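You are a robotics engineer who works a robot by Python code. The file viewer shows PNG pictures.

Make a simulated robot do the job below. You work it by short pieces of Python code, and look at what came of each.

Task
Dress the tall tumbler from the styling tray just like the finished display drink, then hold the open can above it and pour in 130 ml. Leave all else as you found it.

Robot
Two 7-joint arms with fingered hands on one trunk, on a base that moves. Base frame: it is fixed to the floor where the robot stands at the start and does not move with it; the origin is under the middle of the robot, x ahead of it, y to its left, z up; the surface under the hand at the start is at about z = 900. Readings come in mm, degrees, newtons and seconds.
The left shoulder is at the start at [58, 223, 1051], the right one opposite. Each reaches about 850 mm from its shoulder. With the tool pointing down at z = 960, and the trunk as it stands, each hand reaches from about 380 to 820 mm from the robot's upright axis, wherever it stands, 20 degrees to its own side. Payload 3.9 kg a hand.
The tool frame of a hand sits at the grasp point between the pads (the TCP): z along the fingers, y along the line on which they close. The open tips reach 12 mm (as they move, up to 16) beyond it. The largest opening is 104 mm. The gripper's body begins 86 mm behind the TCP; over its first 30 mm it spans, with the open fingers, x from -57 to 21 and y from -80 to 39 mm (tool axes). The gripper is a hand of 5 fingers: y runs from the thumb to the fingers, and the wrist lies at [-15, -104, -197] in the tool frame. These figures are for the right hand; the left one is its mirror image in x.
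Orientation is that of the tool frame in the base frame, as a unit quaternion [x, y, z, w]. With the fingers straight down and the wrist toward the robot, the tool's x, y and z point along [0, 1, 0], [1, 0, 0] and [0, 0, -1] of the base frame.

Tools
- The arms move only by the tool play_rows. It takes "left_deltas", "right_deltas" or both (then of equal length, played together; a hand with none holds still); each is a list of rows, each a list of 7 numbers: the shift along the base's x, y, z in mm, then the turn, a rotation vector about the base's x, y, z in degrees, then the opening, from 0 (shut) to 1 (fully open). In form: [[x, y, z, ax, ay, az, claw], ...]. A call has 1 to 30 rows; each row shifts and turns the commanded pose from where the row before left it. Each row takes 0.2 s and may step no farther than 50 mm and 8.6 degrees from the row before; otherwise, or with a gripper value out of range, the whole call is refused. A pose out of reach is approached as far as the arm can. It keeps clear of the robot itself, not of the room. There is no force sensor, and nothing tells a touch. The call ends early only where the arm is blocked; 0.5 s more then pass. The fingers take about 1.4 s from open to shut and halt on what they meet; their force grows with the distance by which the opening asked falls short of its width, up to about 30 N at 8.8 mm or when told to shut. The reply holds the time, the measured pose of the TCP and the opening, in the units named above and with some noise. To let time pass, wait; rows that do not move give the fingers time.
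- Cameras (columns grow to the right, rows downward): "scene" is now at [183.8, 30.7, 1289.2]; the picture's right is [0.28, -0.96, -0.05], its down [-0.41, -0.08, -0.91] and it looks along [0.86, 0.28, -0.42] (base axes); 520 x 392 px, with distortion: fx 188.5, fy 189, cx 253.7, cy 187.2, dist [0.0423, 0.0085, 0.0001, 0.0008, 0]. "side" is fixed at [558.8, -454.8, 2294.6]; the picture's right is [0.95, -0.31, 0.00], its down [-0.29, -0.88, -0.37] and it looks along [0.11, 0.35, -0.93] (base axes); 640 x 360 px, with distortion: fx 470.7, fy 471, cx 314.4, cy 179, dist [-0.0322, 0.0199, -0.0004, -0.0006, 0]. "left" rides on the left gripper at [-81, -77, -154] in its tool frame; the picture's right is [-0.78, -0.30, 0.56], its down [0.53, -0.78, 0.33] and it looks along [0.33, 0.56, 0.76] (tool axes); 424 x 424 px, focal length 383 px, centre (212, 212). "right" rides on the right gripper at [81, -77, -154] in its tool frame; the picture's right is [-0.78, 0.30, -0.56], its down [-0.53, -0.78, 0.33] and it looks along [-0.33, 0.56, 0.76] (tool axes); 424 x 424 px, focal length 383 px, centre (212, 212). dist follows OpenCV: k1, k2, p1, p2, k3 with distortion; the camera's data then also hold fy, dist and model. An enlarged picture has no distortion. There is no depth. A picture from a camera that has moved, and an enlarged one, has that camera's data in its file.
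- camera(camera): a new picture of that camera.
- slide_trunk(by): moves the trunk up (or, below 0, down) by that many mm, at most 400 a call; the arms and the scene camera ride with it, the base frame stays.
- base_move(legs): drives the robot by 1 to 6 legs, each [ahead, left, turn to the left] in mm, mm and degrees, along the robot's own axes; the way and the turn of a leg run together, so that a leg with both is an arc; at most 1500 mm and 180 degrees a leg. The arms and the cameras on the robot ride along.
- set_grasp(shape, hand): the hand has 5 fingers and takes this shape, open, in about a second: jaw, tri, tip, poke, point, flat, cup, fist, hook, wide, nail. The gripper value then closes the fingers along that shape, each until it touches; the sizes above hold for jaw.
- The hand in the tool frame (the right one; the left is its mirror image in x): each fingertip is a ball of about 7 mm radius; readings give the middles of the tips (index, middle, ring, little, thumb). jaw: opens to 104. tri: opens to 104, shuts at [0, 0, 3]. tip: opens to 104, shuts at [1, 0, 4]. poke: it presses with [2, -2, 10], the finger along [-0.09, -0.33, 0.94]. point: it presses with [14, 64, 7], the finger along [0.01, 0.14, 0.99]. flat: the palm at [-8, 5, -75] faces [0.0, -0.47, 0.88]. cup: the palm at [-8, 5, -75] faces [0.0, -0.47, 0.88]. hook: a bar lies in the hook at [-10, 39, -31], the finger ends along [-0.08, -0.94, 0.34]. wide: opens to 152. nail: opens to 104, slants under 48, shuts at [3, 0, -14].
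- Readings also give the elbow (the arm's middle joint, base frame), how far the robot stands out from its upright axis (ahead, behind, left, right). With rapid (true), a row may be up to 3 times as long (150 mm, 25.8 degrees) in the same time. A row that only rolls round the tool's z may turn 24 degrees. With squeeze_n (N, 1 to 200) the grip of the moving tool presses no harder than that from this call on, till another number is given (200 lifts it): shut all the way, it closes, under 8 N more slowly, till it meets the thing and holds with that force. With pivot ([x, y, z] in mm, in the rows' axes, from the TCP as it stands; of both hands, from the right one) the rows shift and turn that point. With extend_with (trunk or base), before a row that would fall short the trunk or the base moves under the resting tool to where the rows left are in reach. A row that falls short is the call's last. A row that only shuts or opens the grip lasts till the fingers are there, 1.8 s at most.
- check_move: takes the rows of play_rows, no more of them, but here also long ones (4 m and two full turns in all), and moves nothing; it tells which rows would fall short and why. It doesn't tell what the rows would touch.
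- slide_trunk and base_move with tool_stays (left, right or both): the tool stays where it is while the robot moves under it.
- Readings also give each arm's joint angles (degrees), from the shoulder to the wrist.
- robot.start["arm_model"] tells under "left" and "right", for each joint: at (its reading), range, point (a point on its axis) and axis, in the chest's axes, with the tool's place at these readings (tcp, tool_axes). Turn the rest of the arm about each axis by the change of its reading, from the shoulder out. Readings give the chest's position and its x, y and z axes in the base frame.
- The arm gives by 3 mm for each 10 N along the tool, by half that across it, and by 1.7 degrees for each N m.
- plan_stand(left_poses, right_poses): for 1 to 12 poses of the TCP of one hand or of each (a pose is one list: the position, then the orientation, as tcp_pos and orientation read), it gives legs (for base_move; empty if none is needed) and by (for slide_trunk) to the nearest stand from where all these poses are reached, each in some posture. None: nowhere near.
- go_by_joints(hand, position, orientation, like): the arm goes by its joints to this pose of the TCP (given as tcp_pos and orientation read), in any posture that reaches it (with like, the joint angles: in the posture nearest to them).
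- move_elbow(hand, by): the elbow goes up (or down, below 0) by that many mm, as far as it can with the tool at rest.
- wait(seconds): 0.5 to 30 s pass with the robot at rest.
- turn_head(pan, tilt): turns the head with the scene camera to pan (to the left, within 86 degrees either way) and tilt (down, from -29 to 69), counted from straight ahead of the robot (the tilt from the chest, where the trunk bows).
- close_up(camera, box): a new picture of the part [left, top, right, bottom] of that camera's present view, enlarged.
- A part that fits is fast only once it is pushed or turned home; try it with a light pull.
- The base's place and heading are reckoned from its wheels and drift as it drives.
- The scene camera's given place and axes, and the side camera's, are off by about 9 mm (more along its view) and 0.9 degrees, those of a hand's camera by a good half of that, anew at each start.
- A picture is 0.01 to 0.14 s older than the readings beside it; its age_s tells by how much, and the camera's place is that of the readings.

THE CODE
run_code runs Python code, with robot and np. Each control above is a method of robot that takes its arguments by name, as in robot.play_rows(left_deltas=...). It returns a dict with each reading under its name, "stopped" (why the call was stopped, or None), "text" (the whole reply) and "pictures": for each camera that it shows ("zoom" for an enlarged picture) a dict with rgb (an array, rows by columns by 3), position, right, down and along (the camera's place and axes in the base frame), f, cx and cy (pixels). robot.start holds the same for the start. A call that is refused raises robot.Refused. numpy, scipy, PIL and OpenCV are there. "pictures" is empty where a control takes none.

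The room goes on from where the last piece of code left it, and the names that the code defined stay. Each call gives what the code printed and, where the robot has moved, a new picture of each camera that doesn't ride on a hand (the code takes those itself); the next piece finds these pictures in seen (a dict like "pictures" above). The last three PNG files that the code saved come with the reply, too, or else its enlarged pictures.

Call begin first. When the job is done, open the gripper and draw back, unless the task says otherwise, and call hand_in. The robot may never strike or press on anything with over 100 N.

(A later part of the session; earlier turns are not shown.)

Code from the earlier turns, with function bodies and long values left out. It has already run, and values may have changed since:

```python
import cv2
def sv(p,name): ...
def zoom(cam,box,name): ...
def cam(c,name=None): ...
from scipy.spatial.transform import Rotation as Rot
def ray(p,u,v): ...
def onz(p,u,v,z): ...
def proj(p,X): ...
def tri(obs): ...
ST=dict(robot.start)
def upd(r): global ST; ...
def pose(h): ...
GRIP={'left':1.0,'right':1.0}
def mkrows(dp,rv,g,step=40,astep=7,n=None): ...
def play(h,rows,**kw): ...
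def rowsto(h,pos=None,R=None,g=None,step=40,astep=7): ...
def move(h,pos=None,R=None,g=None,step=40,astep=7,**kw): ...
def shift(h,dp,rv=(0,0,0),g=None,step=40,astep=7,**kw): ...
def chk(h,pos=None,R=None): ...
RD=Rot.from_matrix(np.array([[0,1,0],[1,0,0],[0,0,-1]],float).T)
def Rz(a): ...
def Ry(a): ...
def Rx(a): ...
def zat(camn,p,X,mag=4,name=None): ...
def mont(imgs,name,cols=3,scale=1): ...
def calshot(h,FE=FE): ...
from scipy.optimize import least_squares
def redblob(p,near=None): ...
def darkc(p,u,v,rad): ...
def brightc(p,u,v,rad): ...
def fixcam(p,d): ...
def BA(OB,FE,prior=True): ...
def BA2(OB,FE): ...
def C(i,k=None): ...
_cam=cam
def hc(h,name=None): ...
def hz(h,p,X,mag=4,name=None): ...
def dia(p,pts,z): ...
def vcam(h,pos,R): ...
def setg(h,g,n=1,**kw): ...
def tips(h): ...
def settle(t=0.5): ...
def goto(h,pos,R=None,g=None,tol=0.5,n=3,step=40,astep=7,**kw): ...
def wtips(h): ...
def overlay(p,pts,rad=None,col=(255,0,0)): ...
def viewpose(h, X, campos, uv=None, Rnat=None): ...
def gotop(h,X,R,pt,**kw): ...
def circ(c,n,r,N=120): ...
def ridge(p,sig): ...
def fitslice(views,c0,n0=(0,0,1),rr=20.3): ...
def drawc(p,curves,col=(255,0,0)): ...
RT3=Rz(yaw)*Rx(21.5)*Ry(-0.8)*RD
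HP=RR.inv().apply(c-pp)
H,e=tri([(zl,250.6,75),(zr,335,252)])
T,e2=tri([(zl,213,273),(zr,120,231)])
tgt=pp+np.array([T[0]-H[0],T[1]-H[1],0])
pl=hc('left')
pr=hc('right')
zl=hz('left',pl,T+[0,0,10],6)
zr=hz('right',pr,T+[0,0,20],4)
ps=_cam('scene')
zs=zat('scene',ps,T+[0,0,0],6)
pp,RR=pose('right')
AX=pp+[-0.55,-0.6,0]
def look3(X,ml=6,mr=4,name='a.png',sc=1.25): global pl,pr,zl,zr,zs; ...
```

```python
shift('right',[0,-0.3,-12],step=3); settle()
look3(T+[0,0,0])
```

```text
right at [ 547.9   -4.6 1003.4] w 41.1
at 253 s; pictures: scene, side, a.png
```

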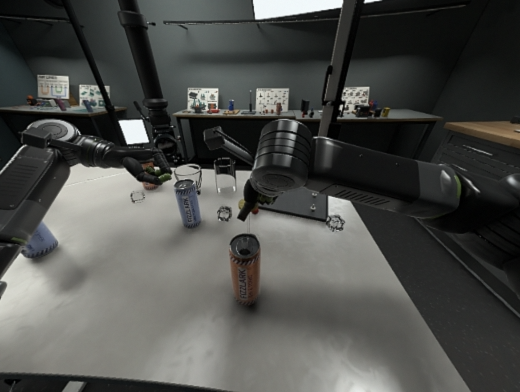

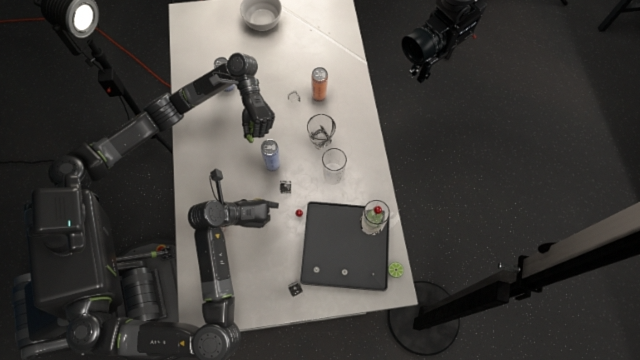

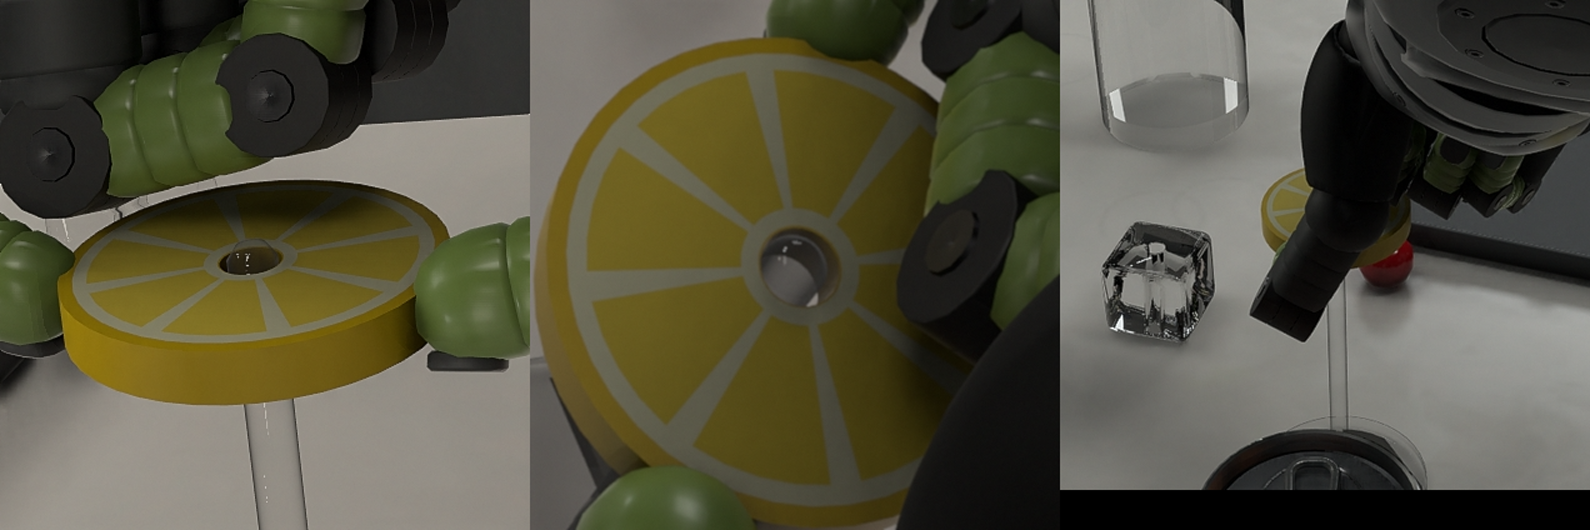

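```python
shift('right',[0,0,-35],step=6); settle()
pv=RT3.apply(HP); print(pv)
play('right',mkrows([0,0,0],[0,0,32],0.0,astep=3),pivot=[float(x) for x in pv]); settle()
print(pose('right')[0],pose('right')[0]+pose('right')[1].apply(HP))
look3(T+[0,0,-25],4,2.5)
```

```text
right at [547.7  -4.8 968.2] w 41.1
[-1.2 -4.9 17.5]
[544.8  -5.3 967.3] [546.2 -10.1 984.8]
at 259 s; pictures: scene, side, a.png
```

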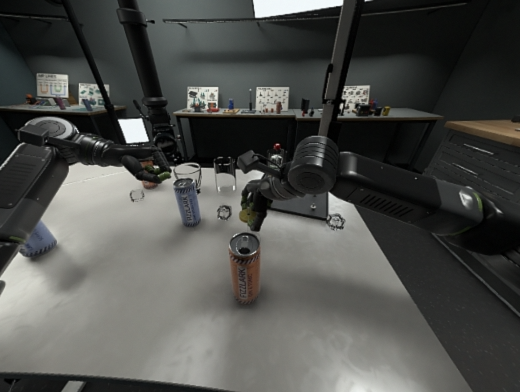

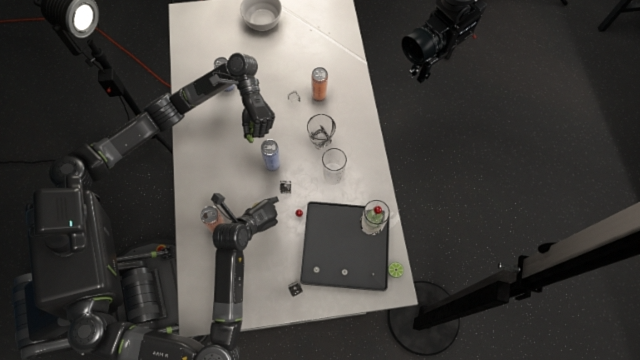

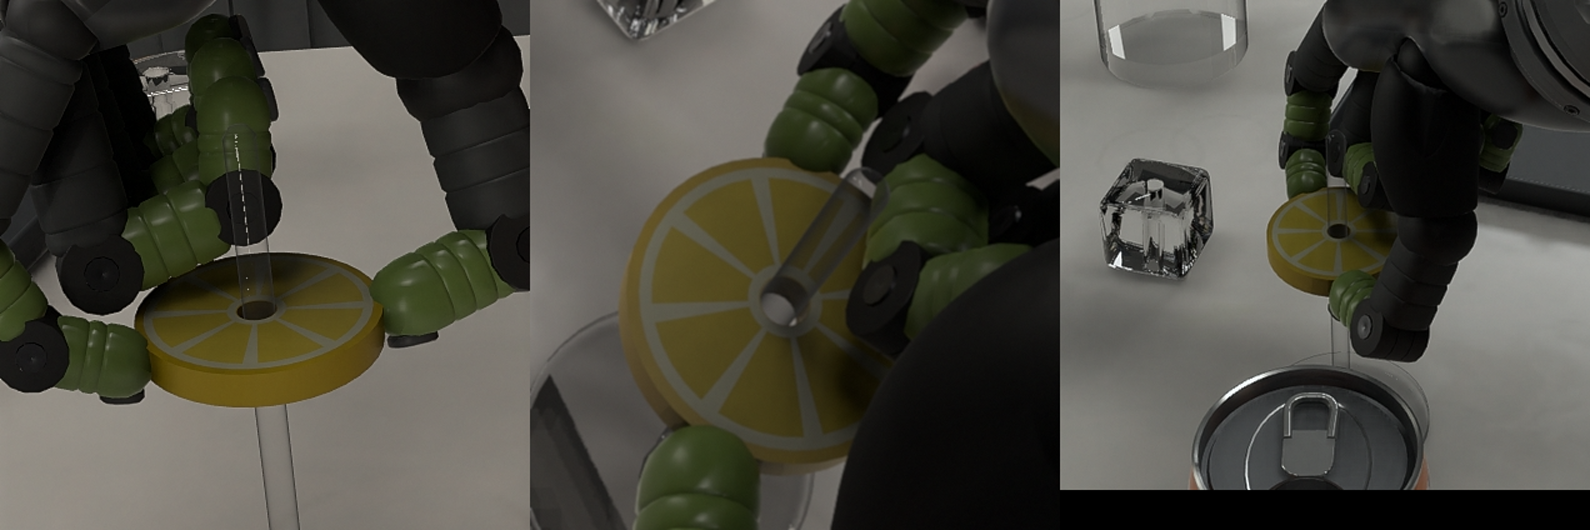

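```python
shift('right',[0,0,-35],step=6); settle()
look3(np.array([545,-9,985]),3,2,'a.png')
```

```text
right at [545.1  -3.8 932. ] w 41.1
at 261 s; pictures: scene, side, a.png
```

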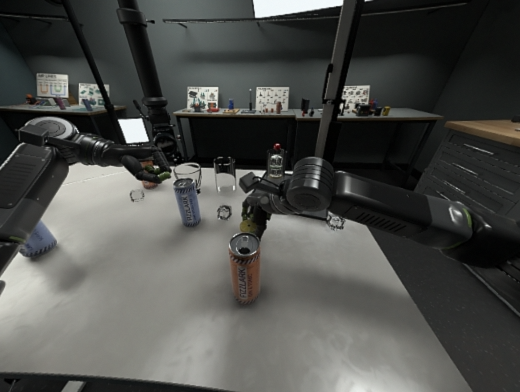

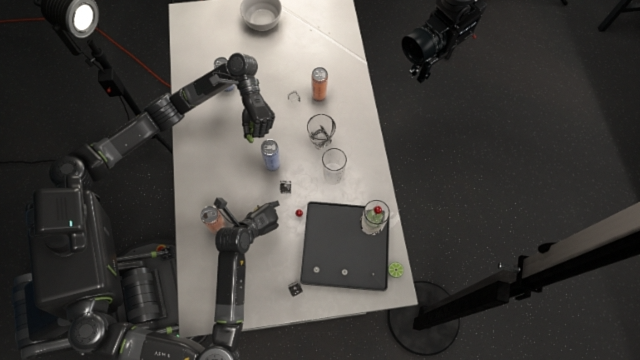

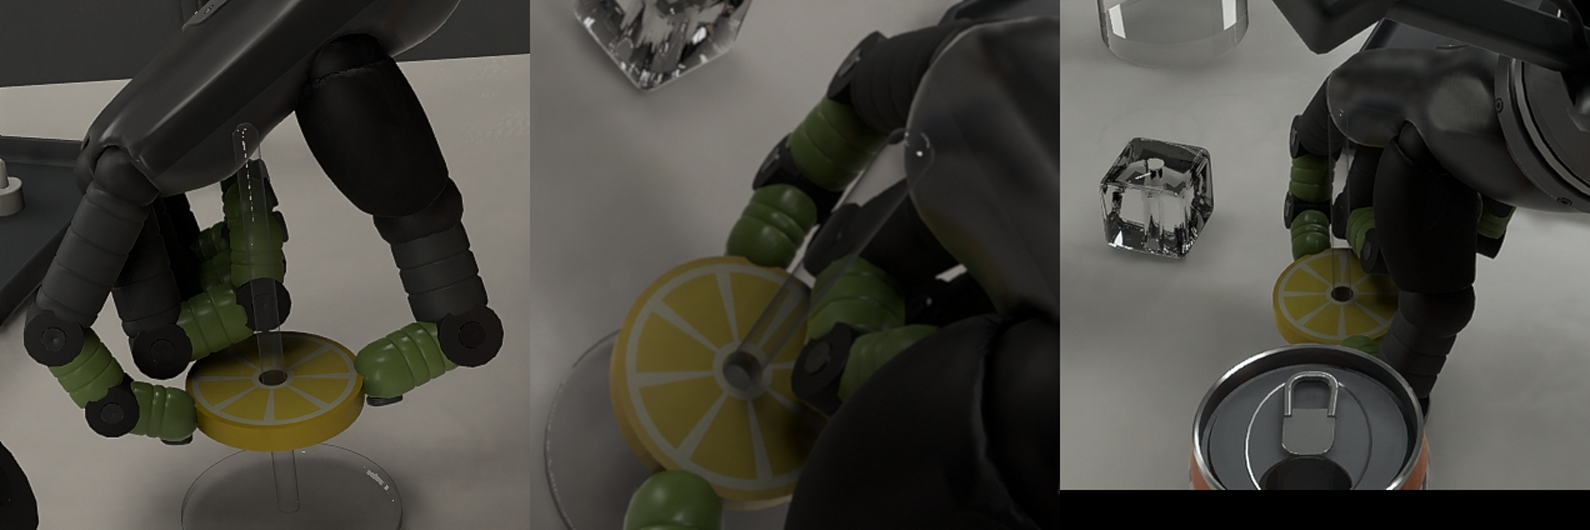

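```python
shift('right',[0,0,-29],step=5); settle()
look3(np.array([545,-9,950]),3,2,'a.png')
setg('right',0.56); settle()
look3(np.array([545,-9,950]),3,2,'b.png')
```

```text
right at [544.9  -5.1 903.4] w 41.1
at 266 s; pictures: scene, side, a.png, b.png
```

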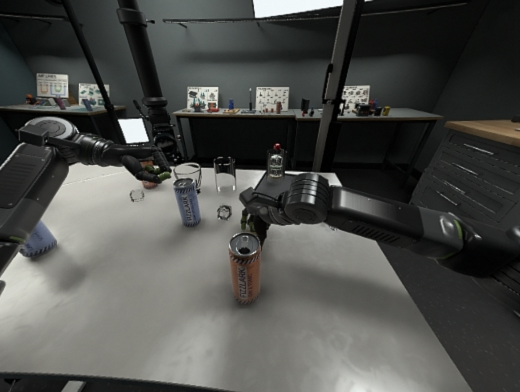

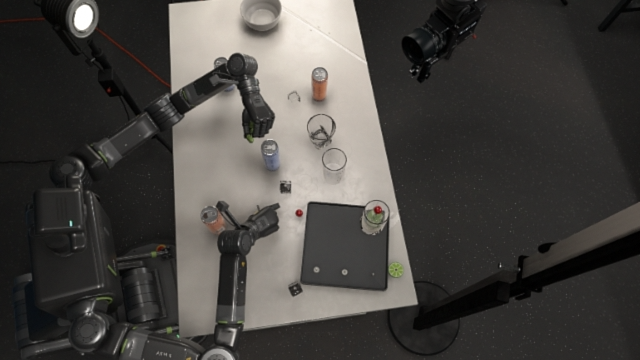

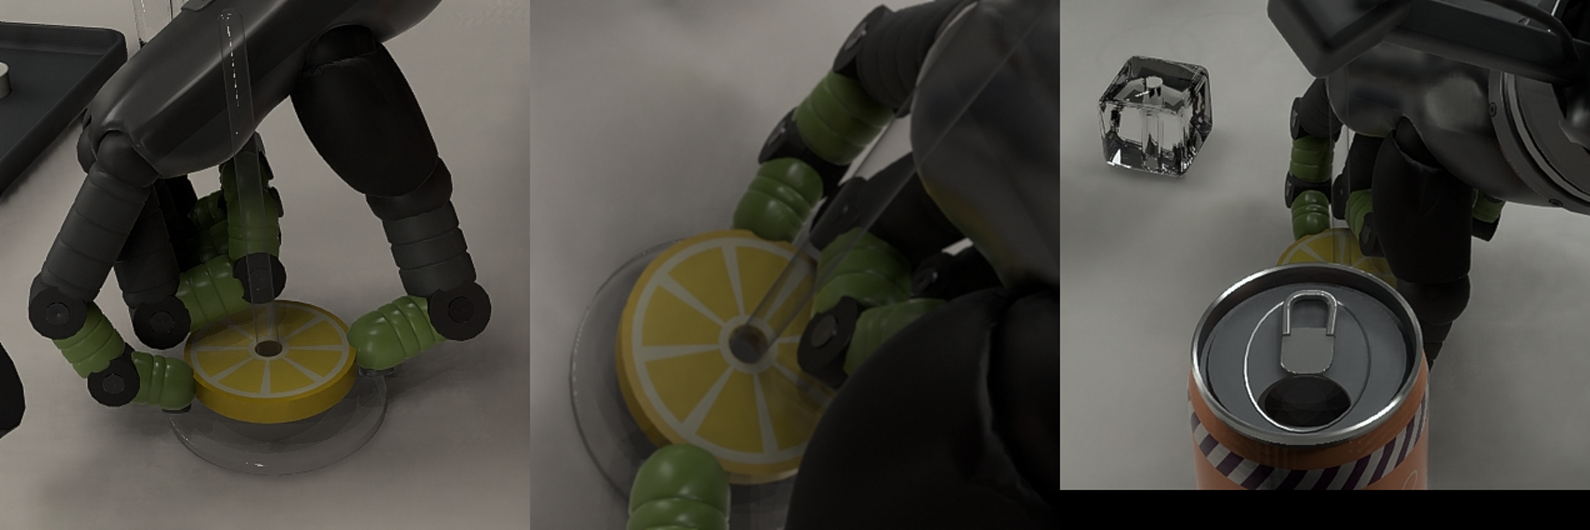

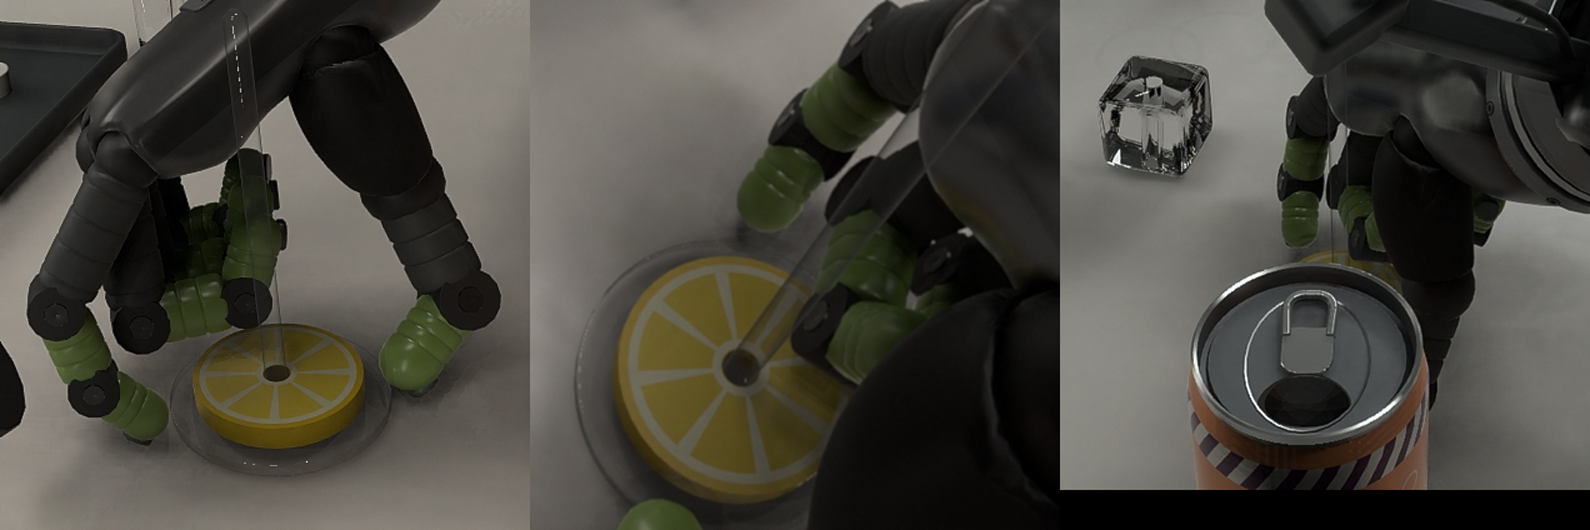

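```python
shift('right',[0,0,12],step=6)
shift('right',[12,-48,25],step=10)
shift('right',[20,-120,50],step=25)
upd(robot.set_grasp(shape='tri',hand='right')); GRIP['right']=1
setg('right',0.46)
PTT=np.array([0,0,3.5])
RA=Rz(8)*Rx(18)*Ry(-1)*RD
CUBE=np.array([579.5,-252.3,934])
gotop('right',CUBE+[0,0,35],RA,PTT,n=1,step=20)
pl=hc('left'); pr=hc('right'); zl=hz('left',pl,CUBE,6); zr=hz('right',pr,CUBE,2.2)
mont([zl,zr],'a.png',2,1.6)
```

```text
right at [544.5  -5.4 916. ] w 58.2
right at [556.5 -53.  941.7] w 58.2
right at [ 575.4 -172.5  992. ] w 58.2
right at [ 579.8 -255.   969.7] err [ 0.2 -1.6 -2.6] ang 0.39 w 47.5 it 1
at 275 s; pictures: scene, side, a.png
```

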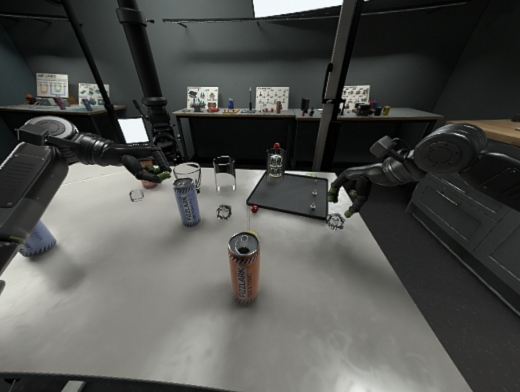

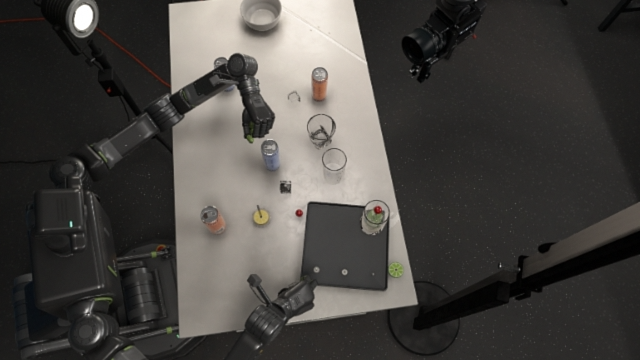

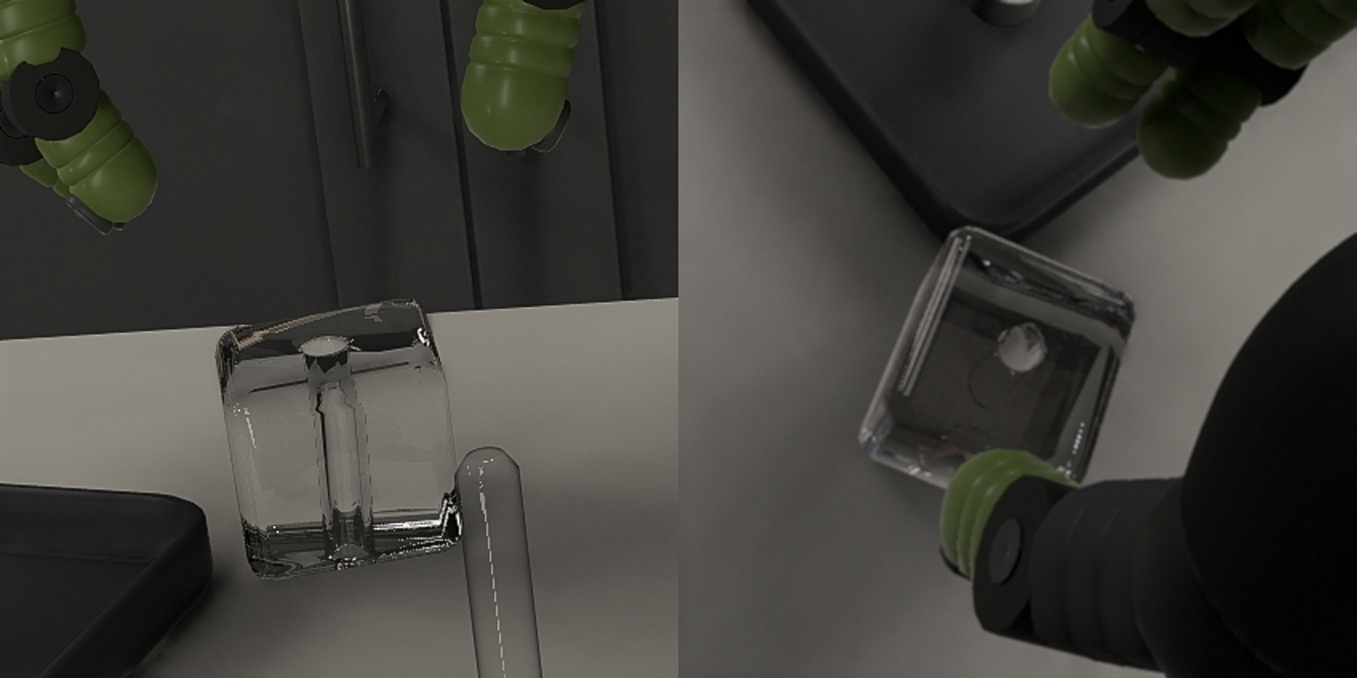

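```python
H,e=tri([(zl,326/1.6,346/1.6),(zr,(1021-678)/1.6,348/1.6)]); print('hole',H,e)
print('tray corner',tri([(zl,203/1.6,518/1.6),(zr,(990-678)/1.6,236/1.6)]))
pp,RR=pose('right'); cur=pp+RR.apply(PTT); d=np.array([H[0],H[1],H[2]-10.5])-cur; print(d)
shift('right',[d[0],d[1],-12],step=8)
shift('right',[0,0,d[2]+12],step=8); settle()
print(wtips('right')[[0,1,4]])
look3(H-[0,0,8],6,2.2)
```

```text
hole [ 580.7 -253.8  932. ] [1.3, 1.3]
tray corner (array([ 603.7, -240.7,  910.6]), [0.4, 0.4])
[  1.    0.2 -44.9]
right at [ 581.5 -253.5  959. ] w 47.5
right at [ 582.5 -253.3  926.8] w 47.5
[[ 611.1 -238.7  926. ]
 [ 614.4 -254.9  920.9]
 [ 550.8 -255.9  924.1]]
at 278 s; pictures: scene, side, a.png
```

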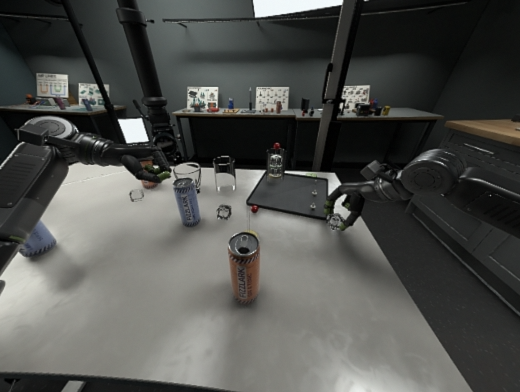

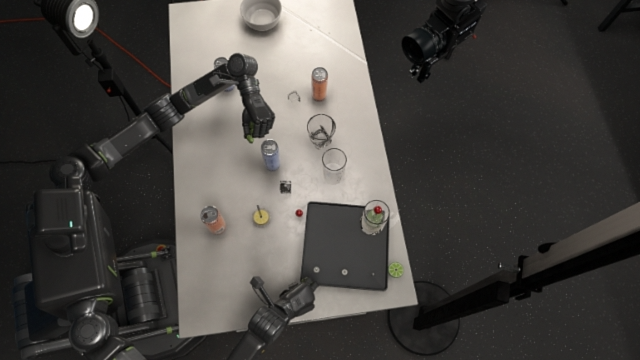

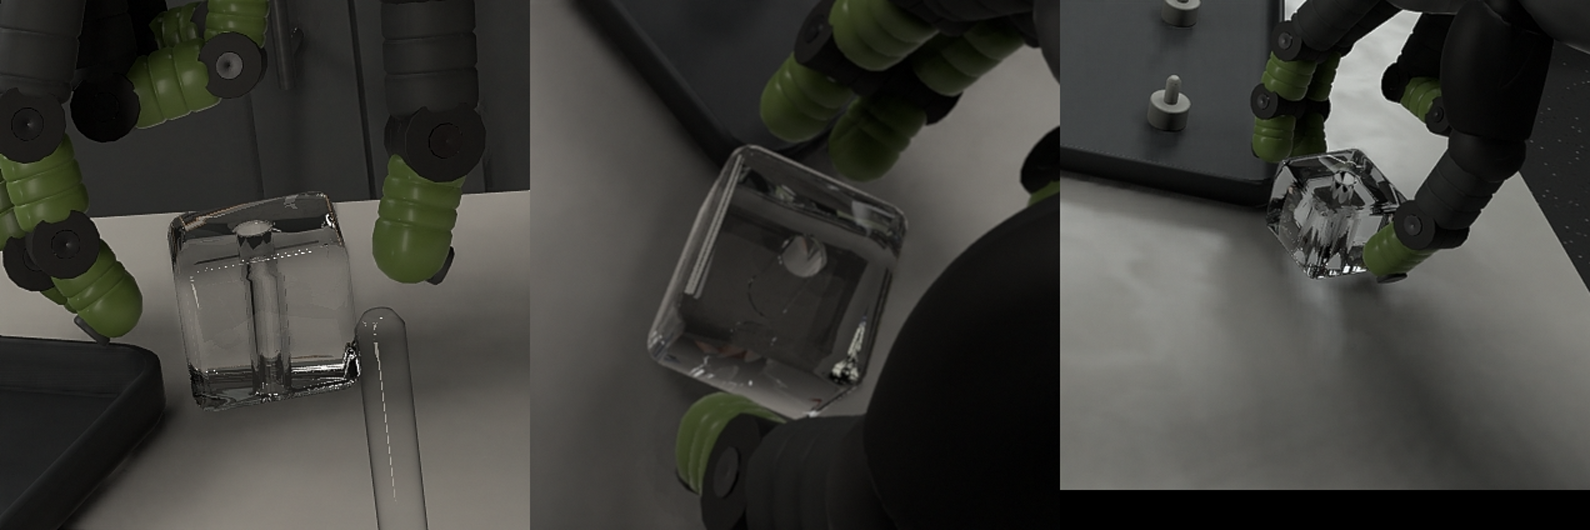

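```python
shift('right',[-1.3,-1.3,-0.5]); 
setg('right',0.0,squeeze_n=5); settle(1.0)
print(ST['right_grip_width'],ST['right_fingertips'])
look3(H-[0,0,8],6,2.2,'a.png')
shift('right',[0,0,15],step=5); settle(2.0)
print(ST['right_grip_width'],ST['right_fingertips'])
look3(H+[0,0,7],6,2.2,'b.png')
```

```text
right at [ 580.4 -254.6  925.7] w 47.5
30.8 [[9.4, 20.9, 3.3], [-8.7, 21.3, 4.2], [-24.8, -5.6, -63.0], [-37.0, -5.8, -70.1], [-0.2, -25.2, 2.9]]
right at [ 580.1 -253.8  941.4] w 30.8
30.8 [[9.4, 20.9, 3.3], [-8.7, 21.3, 4.2], [-24.8, -5.6, -63.0], [-37.0, -5.8, -70.1], [-0.2, -25.2, 2.9]]
at 284 s; pictures: scene, side, a.png, b.png
```

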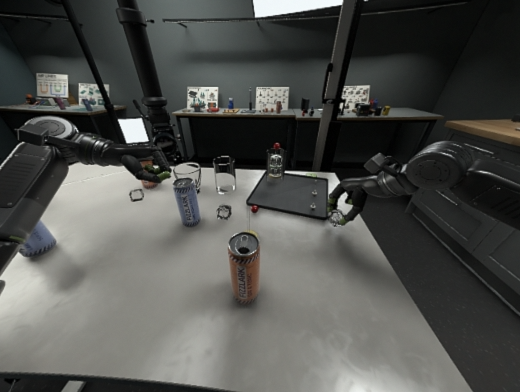

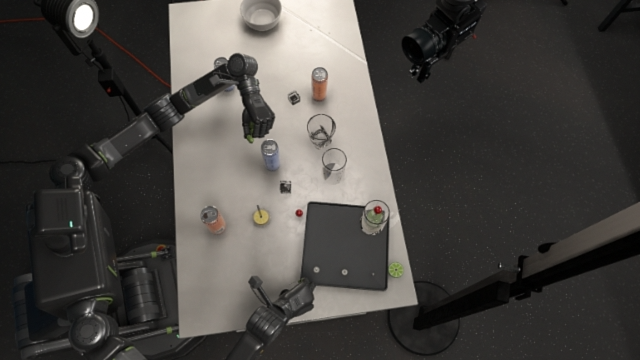

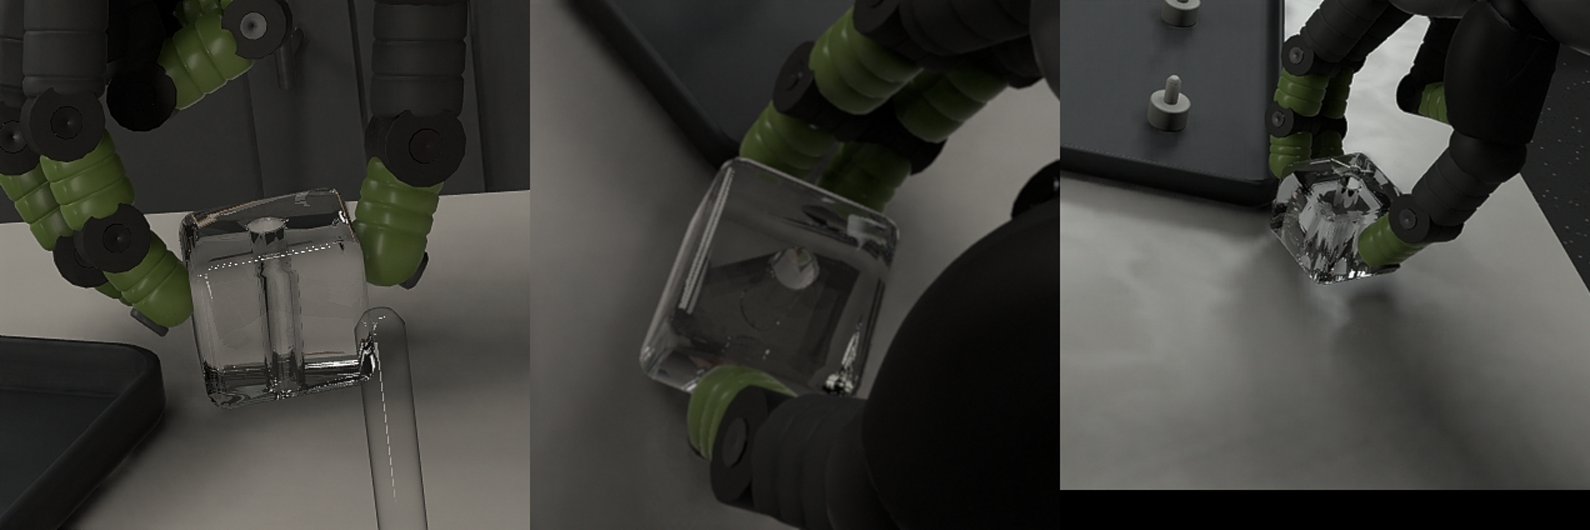

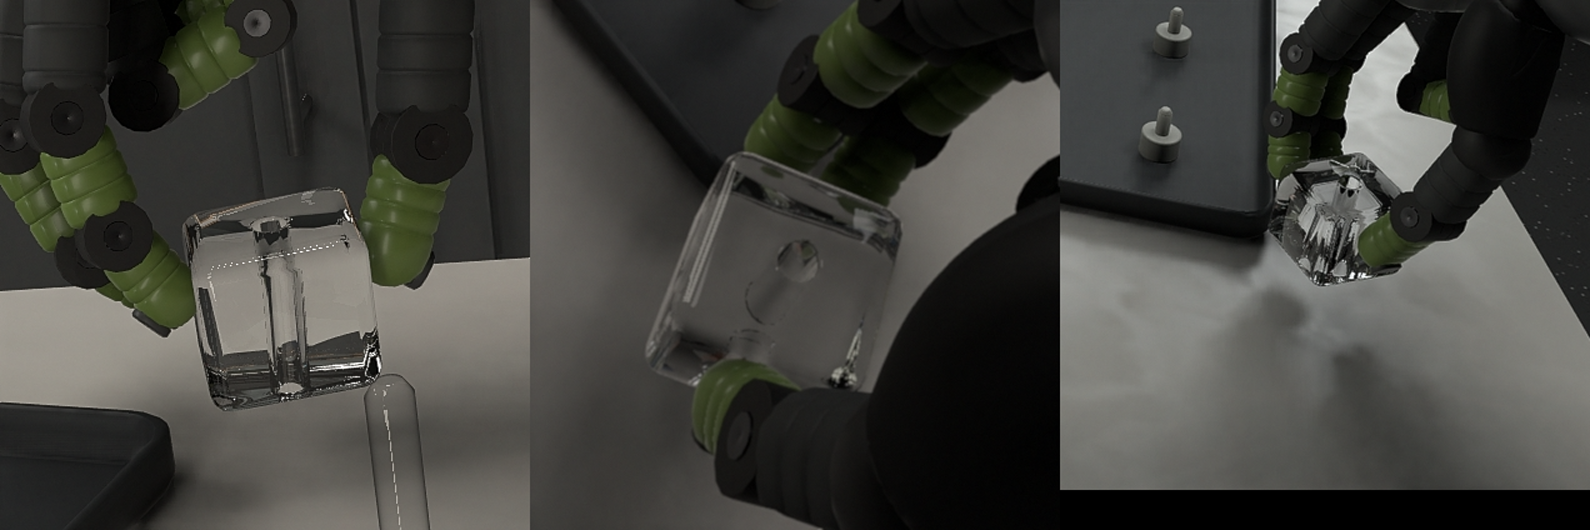

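```python
H,e=tri([(zl,272/1.25,226/1.25),(zr,(800-530)/1.25,261/1.25)]); pp,RR=pose('right'); HP=RR.inv().apply(H-pp); print(H,e,HP)
T=np.array([544.5,-9.1,1019.5])
shift('right',[0,0,30],step=10)
move('right',np.array([560,-150,1000])-RA.apply(HP),RA,step=20)
move('right',np.array([T[0],T[1]-35,1066])-RA.apply(HP),RA,step=15); settle()
look3(np.array([T[0],T[1]-20,1040]),4.5,2.0,'a.png',1.3); print(ST['right_grip_width'])
```

```text
[ 578.1 -253.4  947.3] [0.2, 0.2] [ 2.9 -1.9 -5.4]
right at [ 579.4 -254.4  971.8] w 30.8
right at [ 561.5 -149.4  994.9] err [-0.7  1.4  0.9] ang 0.17 w 30.8
right at [ 549.2  -47.7 1057.6] err [ 2.5 -2.8 -2.4] ang 0.11 w 30.8
30.8
at 291 s; pictures: scene, side, a.png
```

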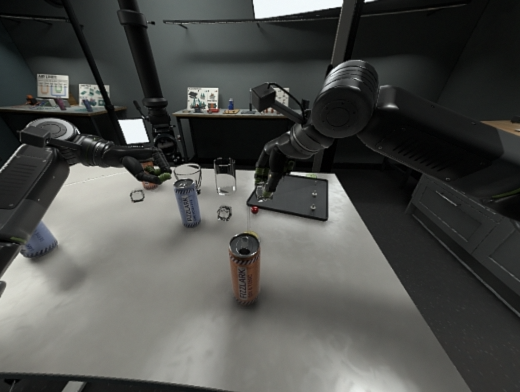

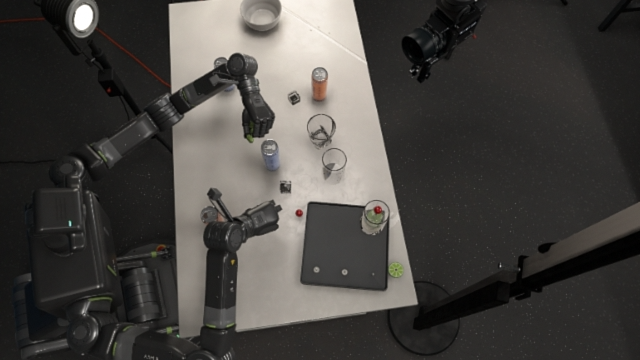

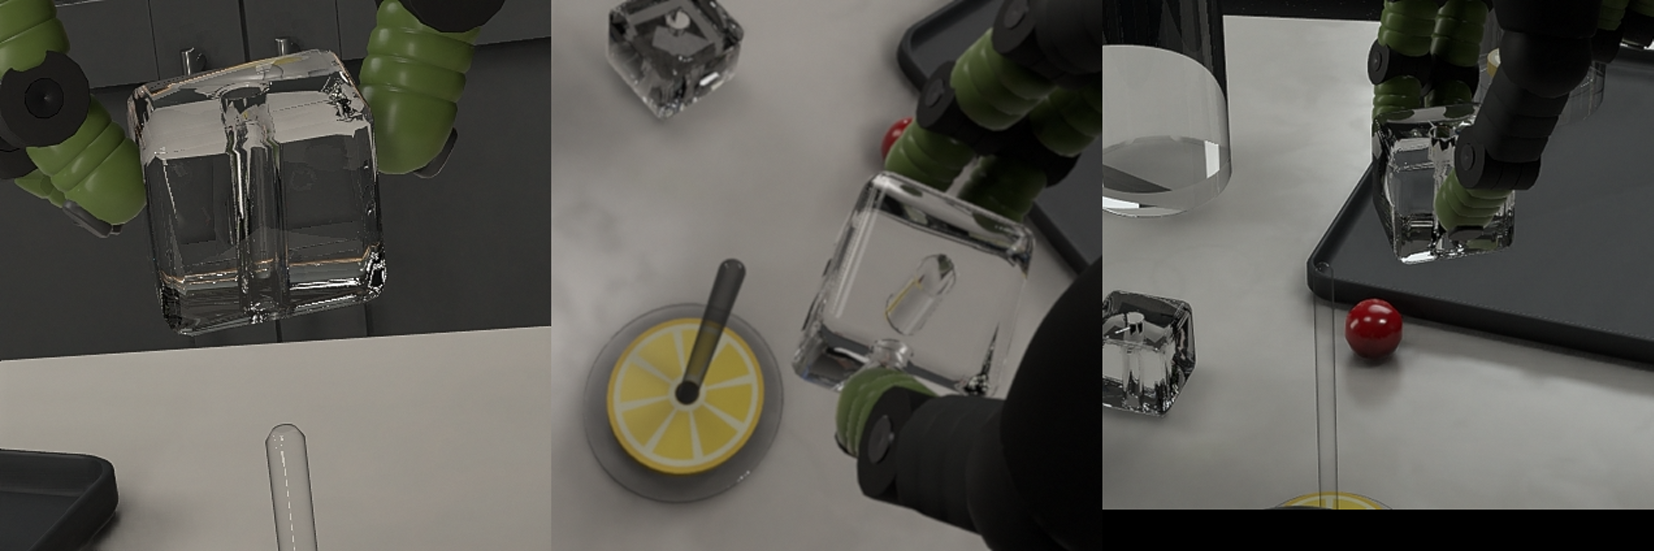

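```python
def anchor(p,X,uv):
    q=dict(p); d=np.array(uv,float)-proj(p,X); q['cx']=p['cx']+d[0]; q['cy']=p['cy']+d[1]; return q
from scipy.spatial import ConvexHull
_rng=np.random.default_rng(0); _D=_rng.normal(size=(600,3)); _D/=np.linalg.norm(_D,axis=1)[:,None]
def cubepts(c,R,s=33.5,r=3.0): return np.array(c)+R.apply(np.sign(_D)*(s/2-r)+r*_D)
def hulldist(p,Pn,pts):
    h=ConvexHull(proj(p,Pn)); E=h.equations; return (np.array(pts)@E[:,:2].T+E[:,2]).max(1)
def fitcube(obs,c0,yaw0,s0=33.5,fs=True):
    def res(x):
        R=Rot.from_rotvec(np.radians([x[3],x[4],0]))*Rz(x[5]); Pn=cubepts(x[:3],R,x[6]); r=[]
        for p,pts in obs: r+=list(hulldist(p,Pn,pts)*np.linalg.norm(x[:3]-p['position'])/p['f'])
        return np.array(r+[(x[6]-s0)*(0.3 if fs else 10)])
    s=least_squares(res,list(c0)+[0,0,yaw0,s0],loss='soft_l1',f_scale=0.4,diff_step=None); x=s.x
    R=Rot.from_rotvec(np.radians([x[3],x[4],0]))*Rz(x[5]); print('cube',x,'res',s.fun); return x[:3],R,x[6]
def drawcube(p,c,R,s):
    im=np.ascontiguousarray(np.asarray(p['rgb']).astype(np.uint8)).copy()
    uv=proj(p,cubepts(c,R,s)); h=ConvexHull(uv); cv2.polylines(im,[(uv[h.vertices]*8).round().astype(np.int32)],True,(255,0,0),1,cv2.LINE_AA,3)
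    q=dict(p); q['rgb']=im; n=R.apply([0,0,1]); return drawc(q,[circ(c+n*s/2,n,3.85,30),circ(c-n*s/2,n,3.85,30)],(0,255,255))
def PX(pts,k,sc): 
    a=np.array(pts,float)/sc; a[...,0]-=424*k
    if k==2: a[...,0]+=48
    return a
T,e=tri([(zl,*PX((286,443),0,1.3)),(zr,*PX((732,272),1,1.3))]); print(T,e)
al=anchor(zl,T,PX((286,443),0,1.3)); ar=anchor(zr,T,PX((732,272),1,1.3)); asn=anchor(zs,T,PX((1323,271),2,1.3))
obs=[(al,PX([(131,135),(163,310),(374,130),(382,210),(386,280),(200,332),(280,317),(365,301),(150,83),(240,66),(320,51)],0,1.3)),
     (ar,PX([(862,195),(828,270),(797,350),(905,177),(960,196),(1015,220),(1030,270),(1015,325),(810,379),(835,389)],1,1.3)),
     (asn,PX([(1373,150),(1376,205),(1420,261),(1490,251),(1514,215),(1514,235),(1400,111),(1460,104)],2,1.3))]
c,Rc,s=fitcube(obs,[T[0],T[1]-35,1048],8)
mont([drawcube(v,c,Rc,s) for v in(al,ar,asn)],'a.png',3,1.15)
```

```text
[ 544.1  -11.3 1019.4] [0.8, 0.8]
cube [ 546.6  -46.3 1048.     1.7   -1.1   11.8   33.4] res [-0.1  0.5  0.   0.4  0.3 -0.  -0.  -0.  -0.4 -0.6 -0.4 -0.  -0.4  0.6 -0.   0.2 -0.4  0.1 -0.8 -0.1  0.2  0.5 -0.8 -0.8 -1.   0.8  1.4  0.4  0.6
 -0. ]
at 291 s; pictures: a.png
```

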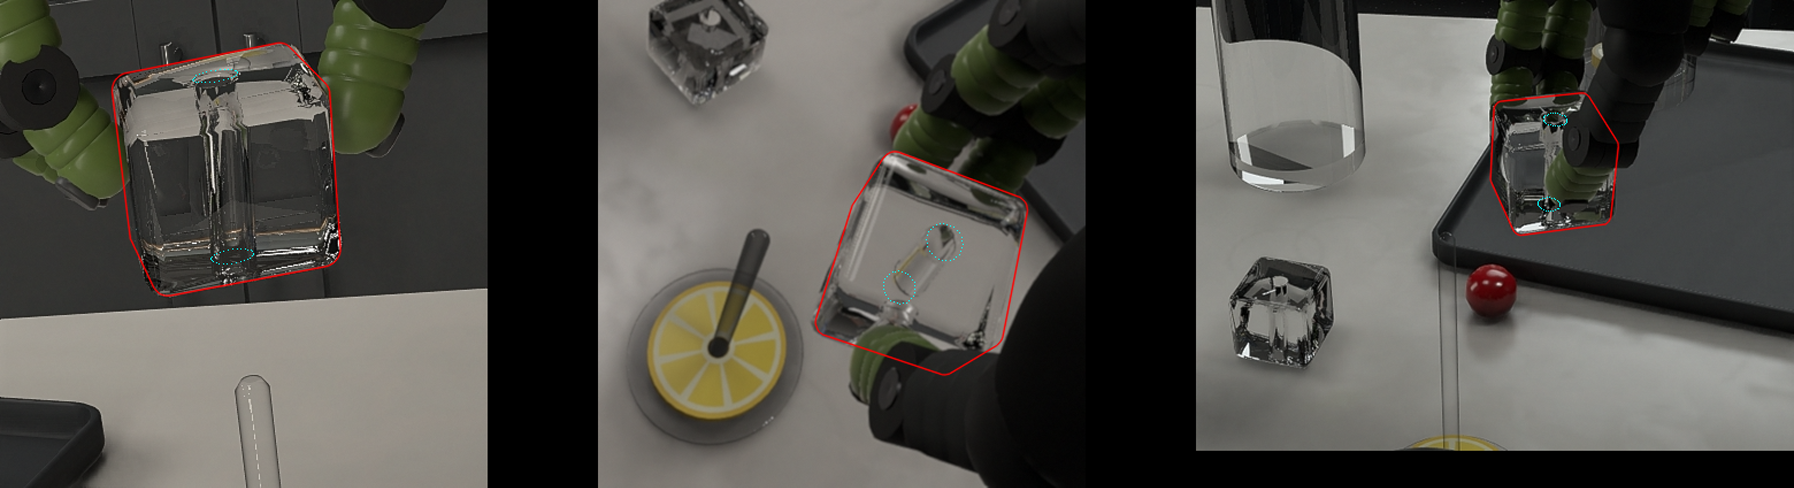

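```python
n=Rc.apply([0,0,1]); B=c-n*s/2; pp,RR=pose('right'); print(B)
play('right',mkrows([T[0]-B[0],T[1]-B[1],0],[-1.3,0.8,0],0.0,step=7),pivot=[float(x) for x in B-pp]); settle()
look3(np.array([T[0],T[1],1035]),4.5,3.0,'a.png',1.3)
```

```text
[ 546.9  -45.8 1031.3]
at 292 s; pictures: scene, side, a.png
```

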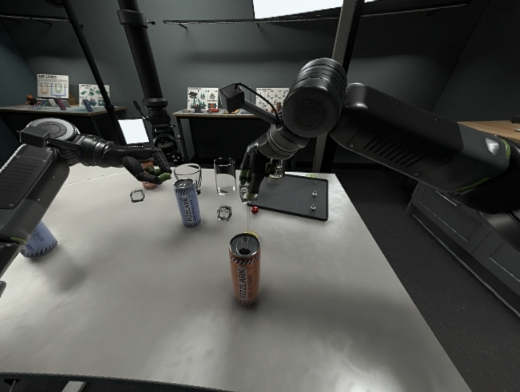

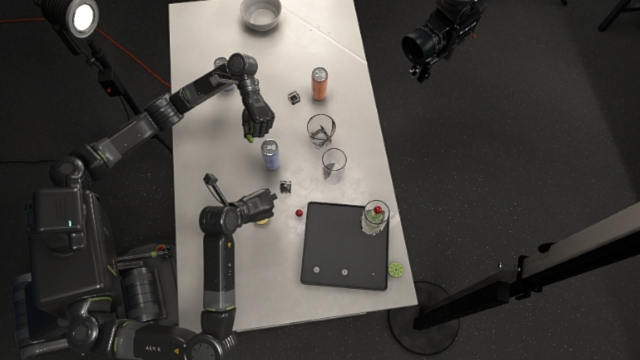

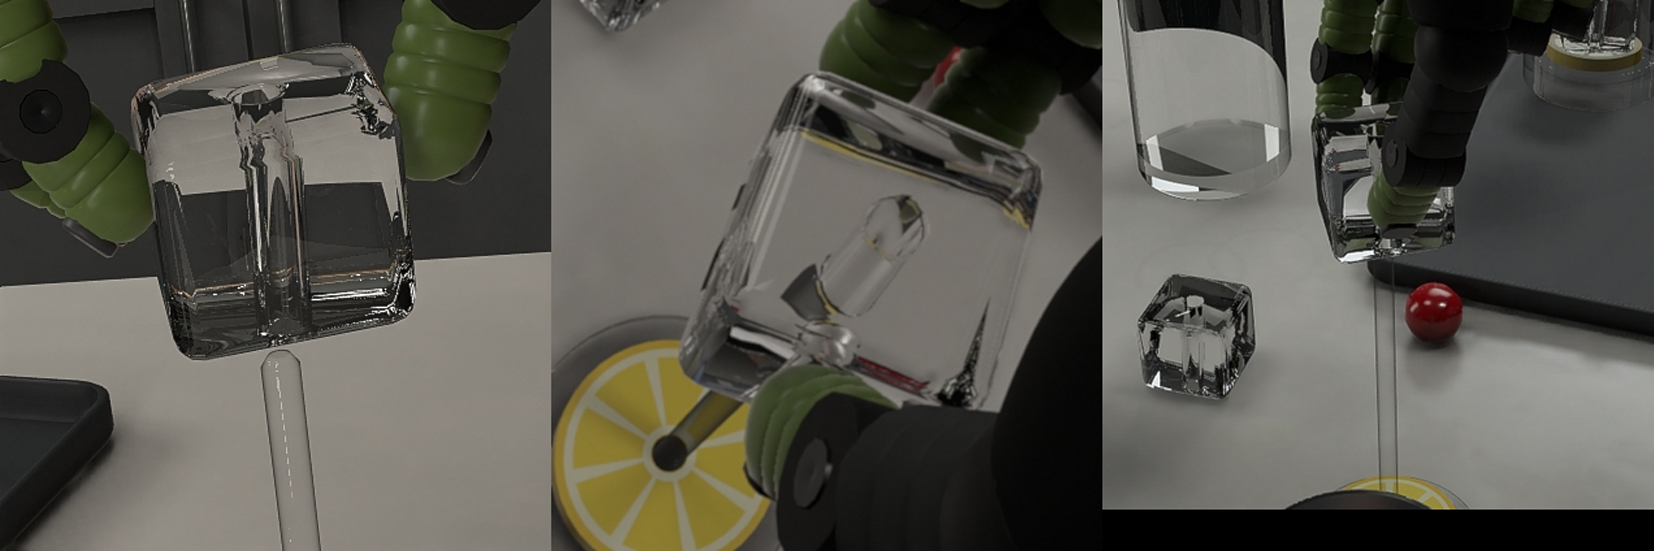

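```python
shift('right',[1.0,0.3,-5],step=3); settle()
look3(np.array([T[0],T[1],1030]),4.5,3.0,'a.png',1.3)
```

```text
right at [ 546.6  -12.8 1051.4] w 30.8
at 294 s; pictures: scene, side, a.png
```

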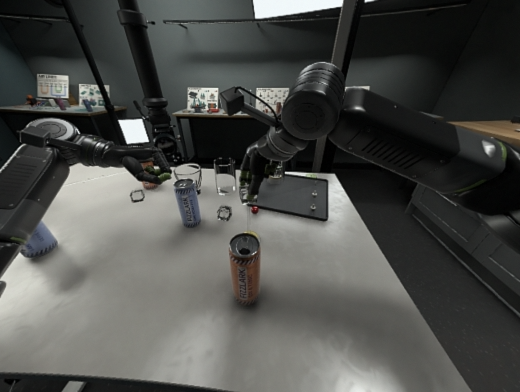

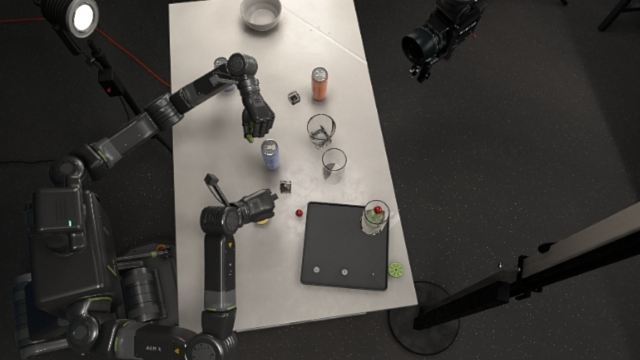

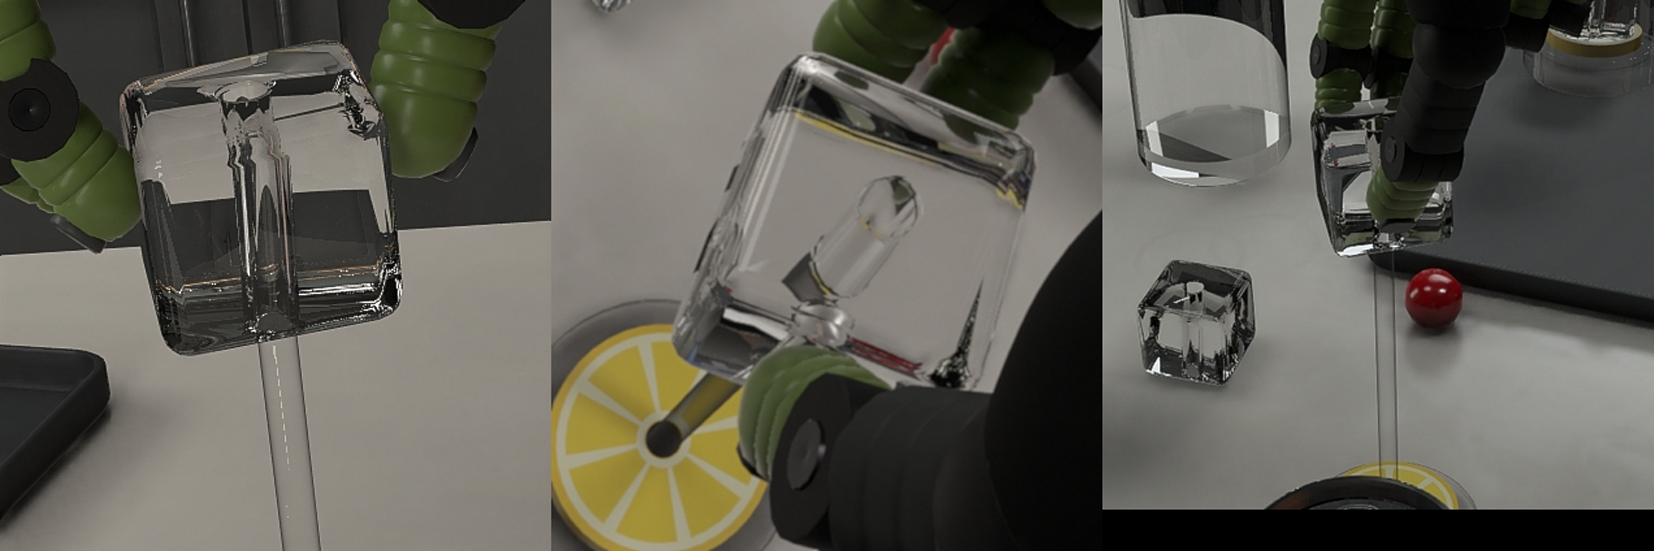

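```python
shift('right',[-0.4,-0.1,-14],step=3); settle()
look3(np.array([T[0],T[1],1016]),4.5,3.0,'a.png',1.3)
```

```text
right at [ 546.3  -11.4 1038. ] w 30.8
at 296 s; pictures: scene, side, a.png
```

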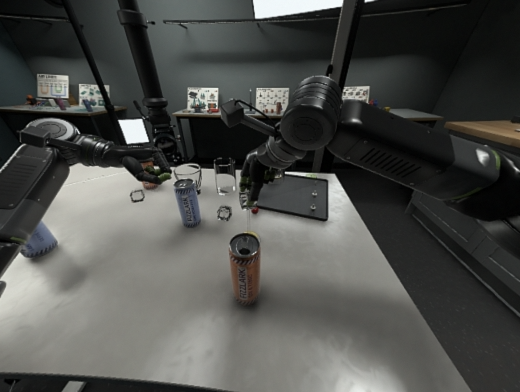

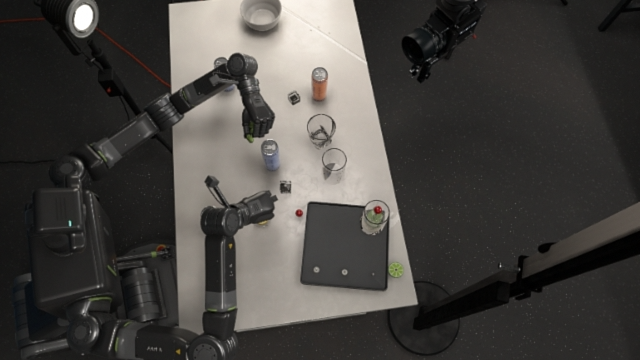

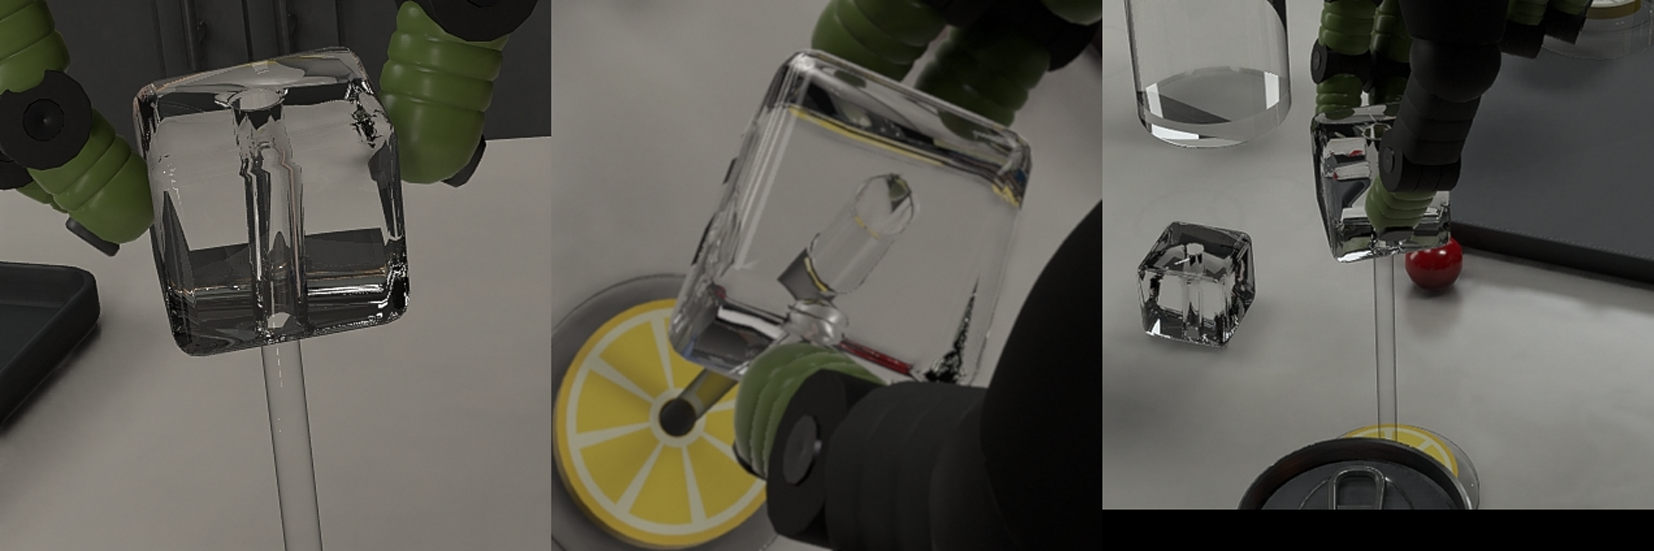

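```python
shift('right',[0,-0.3,-30],step=4); settle()
look3(np.array([T[0],T[1],990]),4,2.5,'a.png',1.2)
shift('right',[0,0,-40],step=5); settle()
look3(np.array([T[0],T[1],975]),3,2,'b.png',1.2)
```

```text
right at [ 546.4  -11.  1008.7] w 30.5
right at [546.9 -10.3 969.3] w 30.5
at 300 s; pictures: scene, side, a.png, b.png
```

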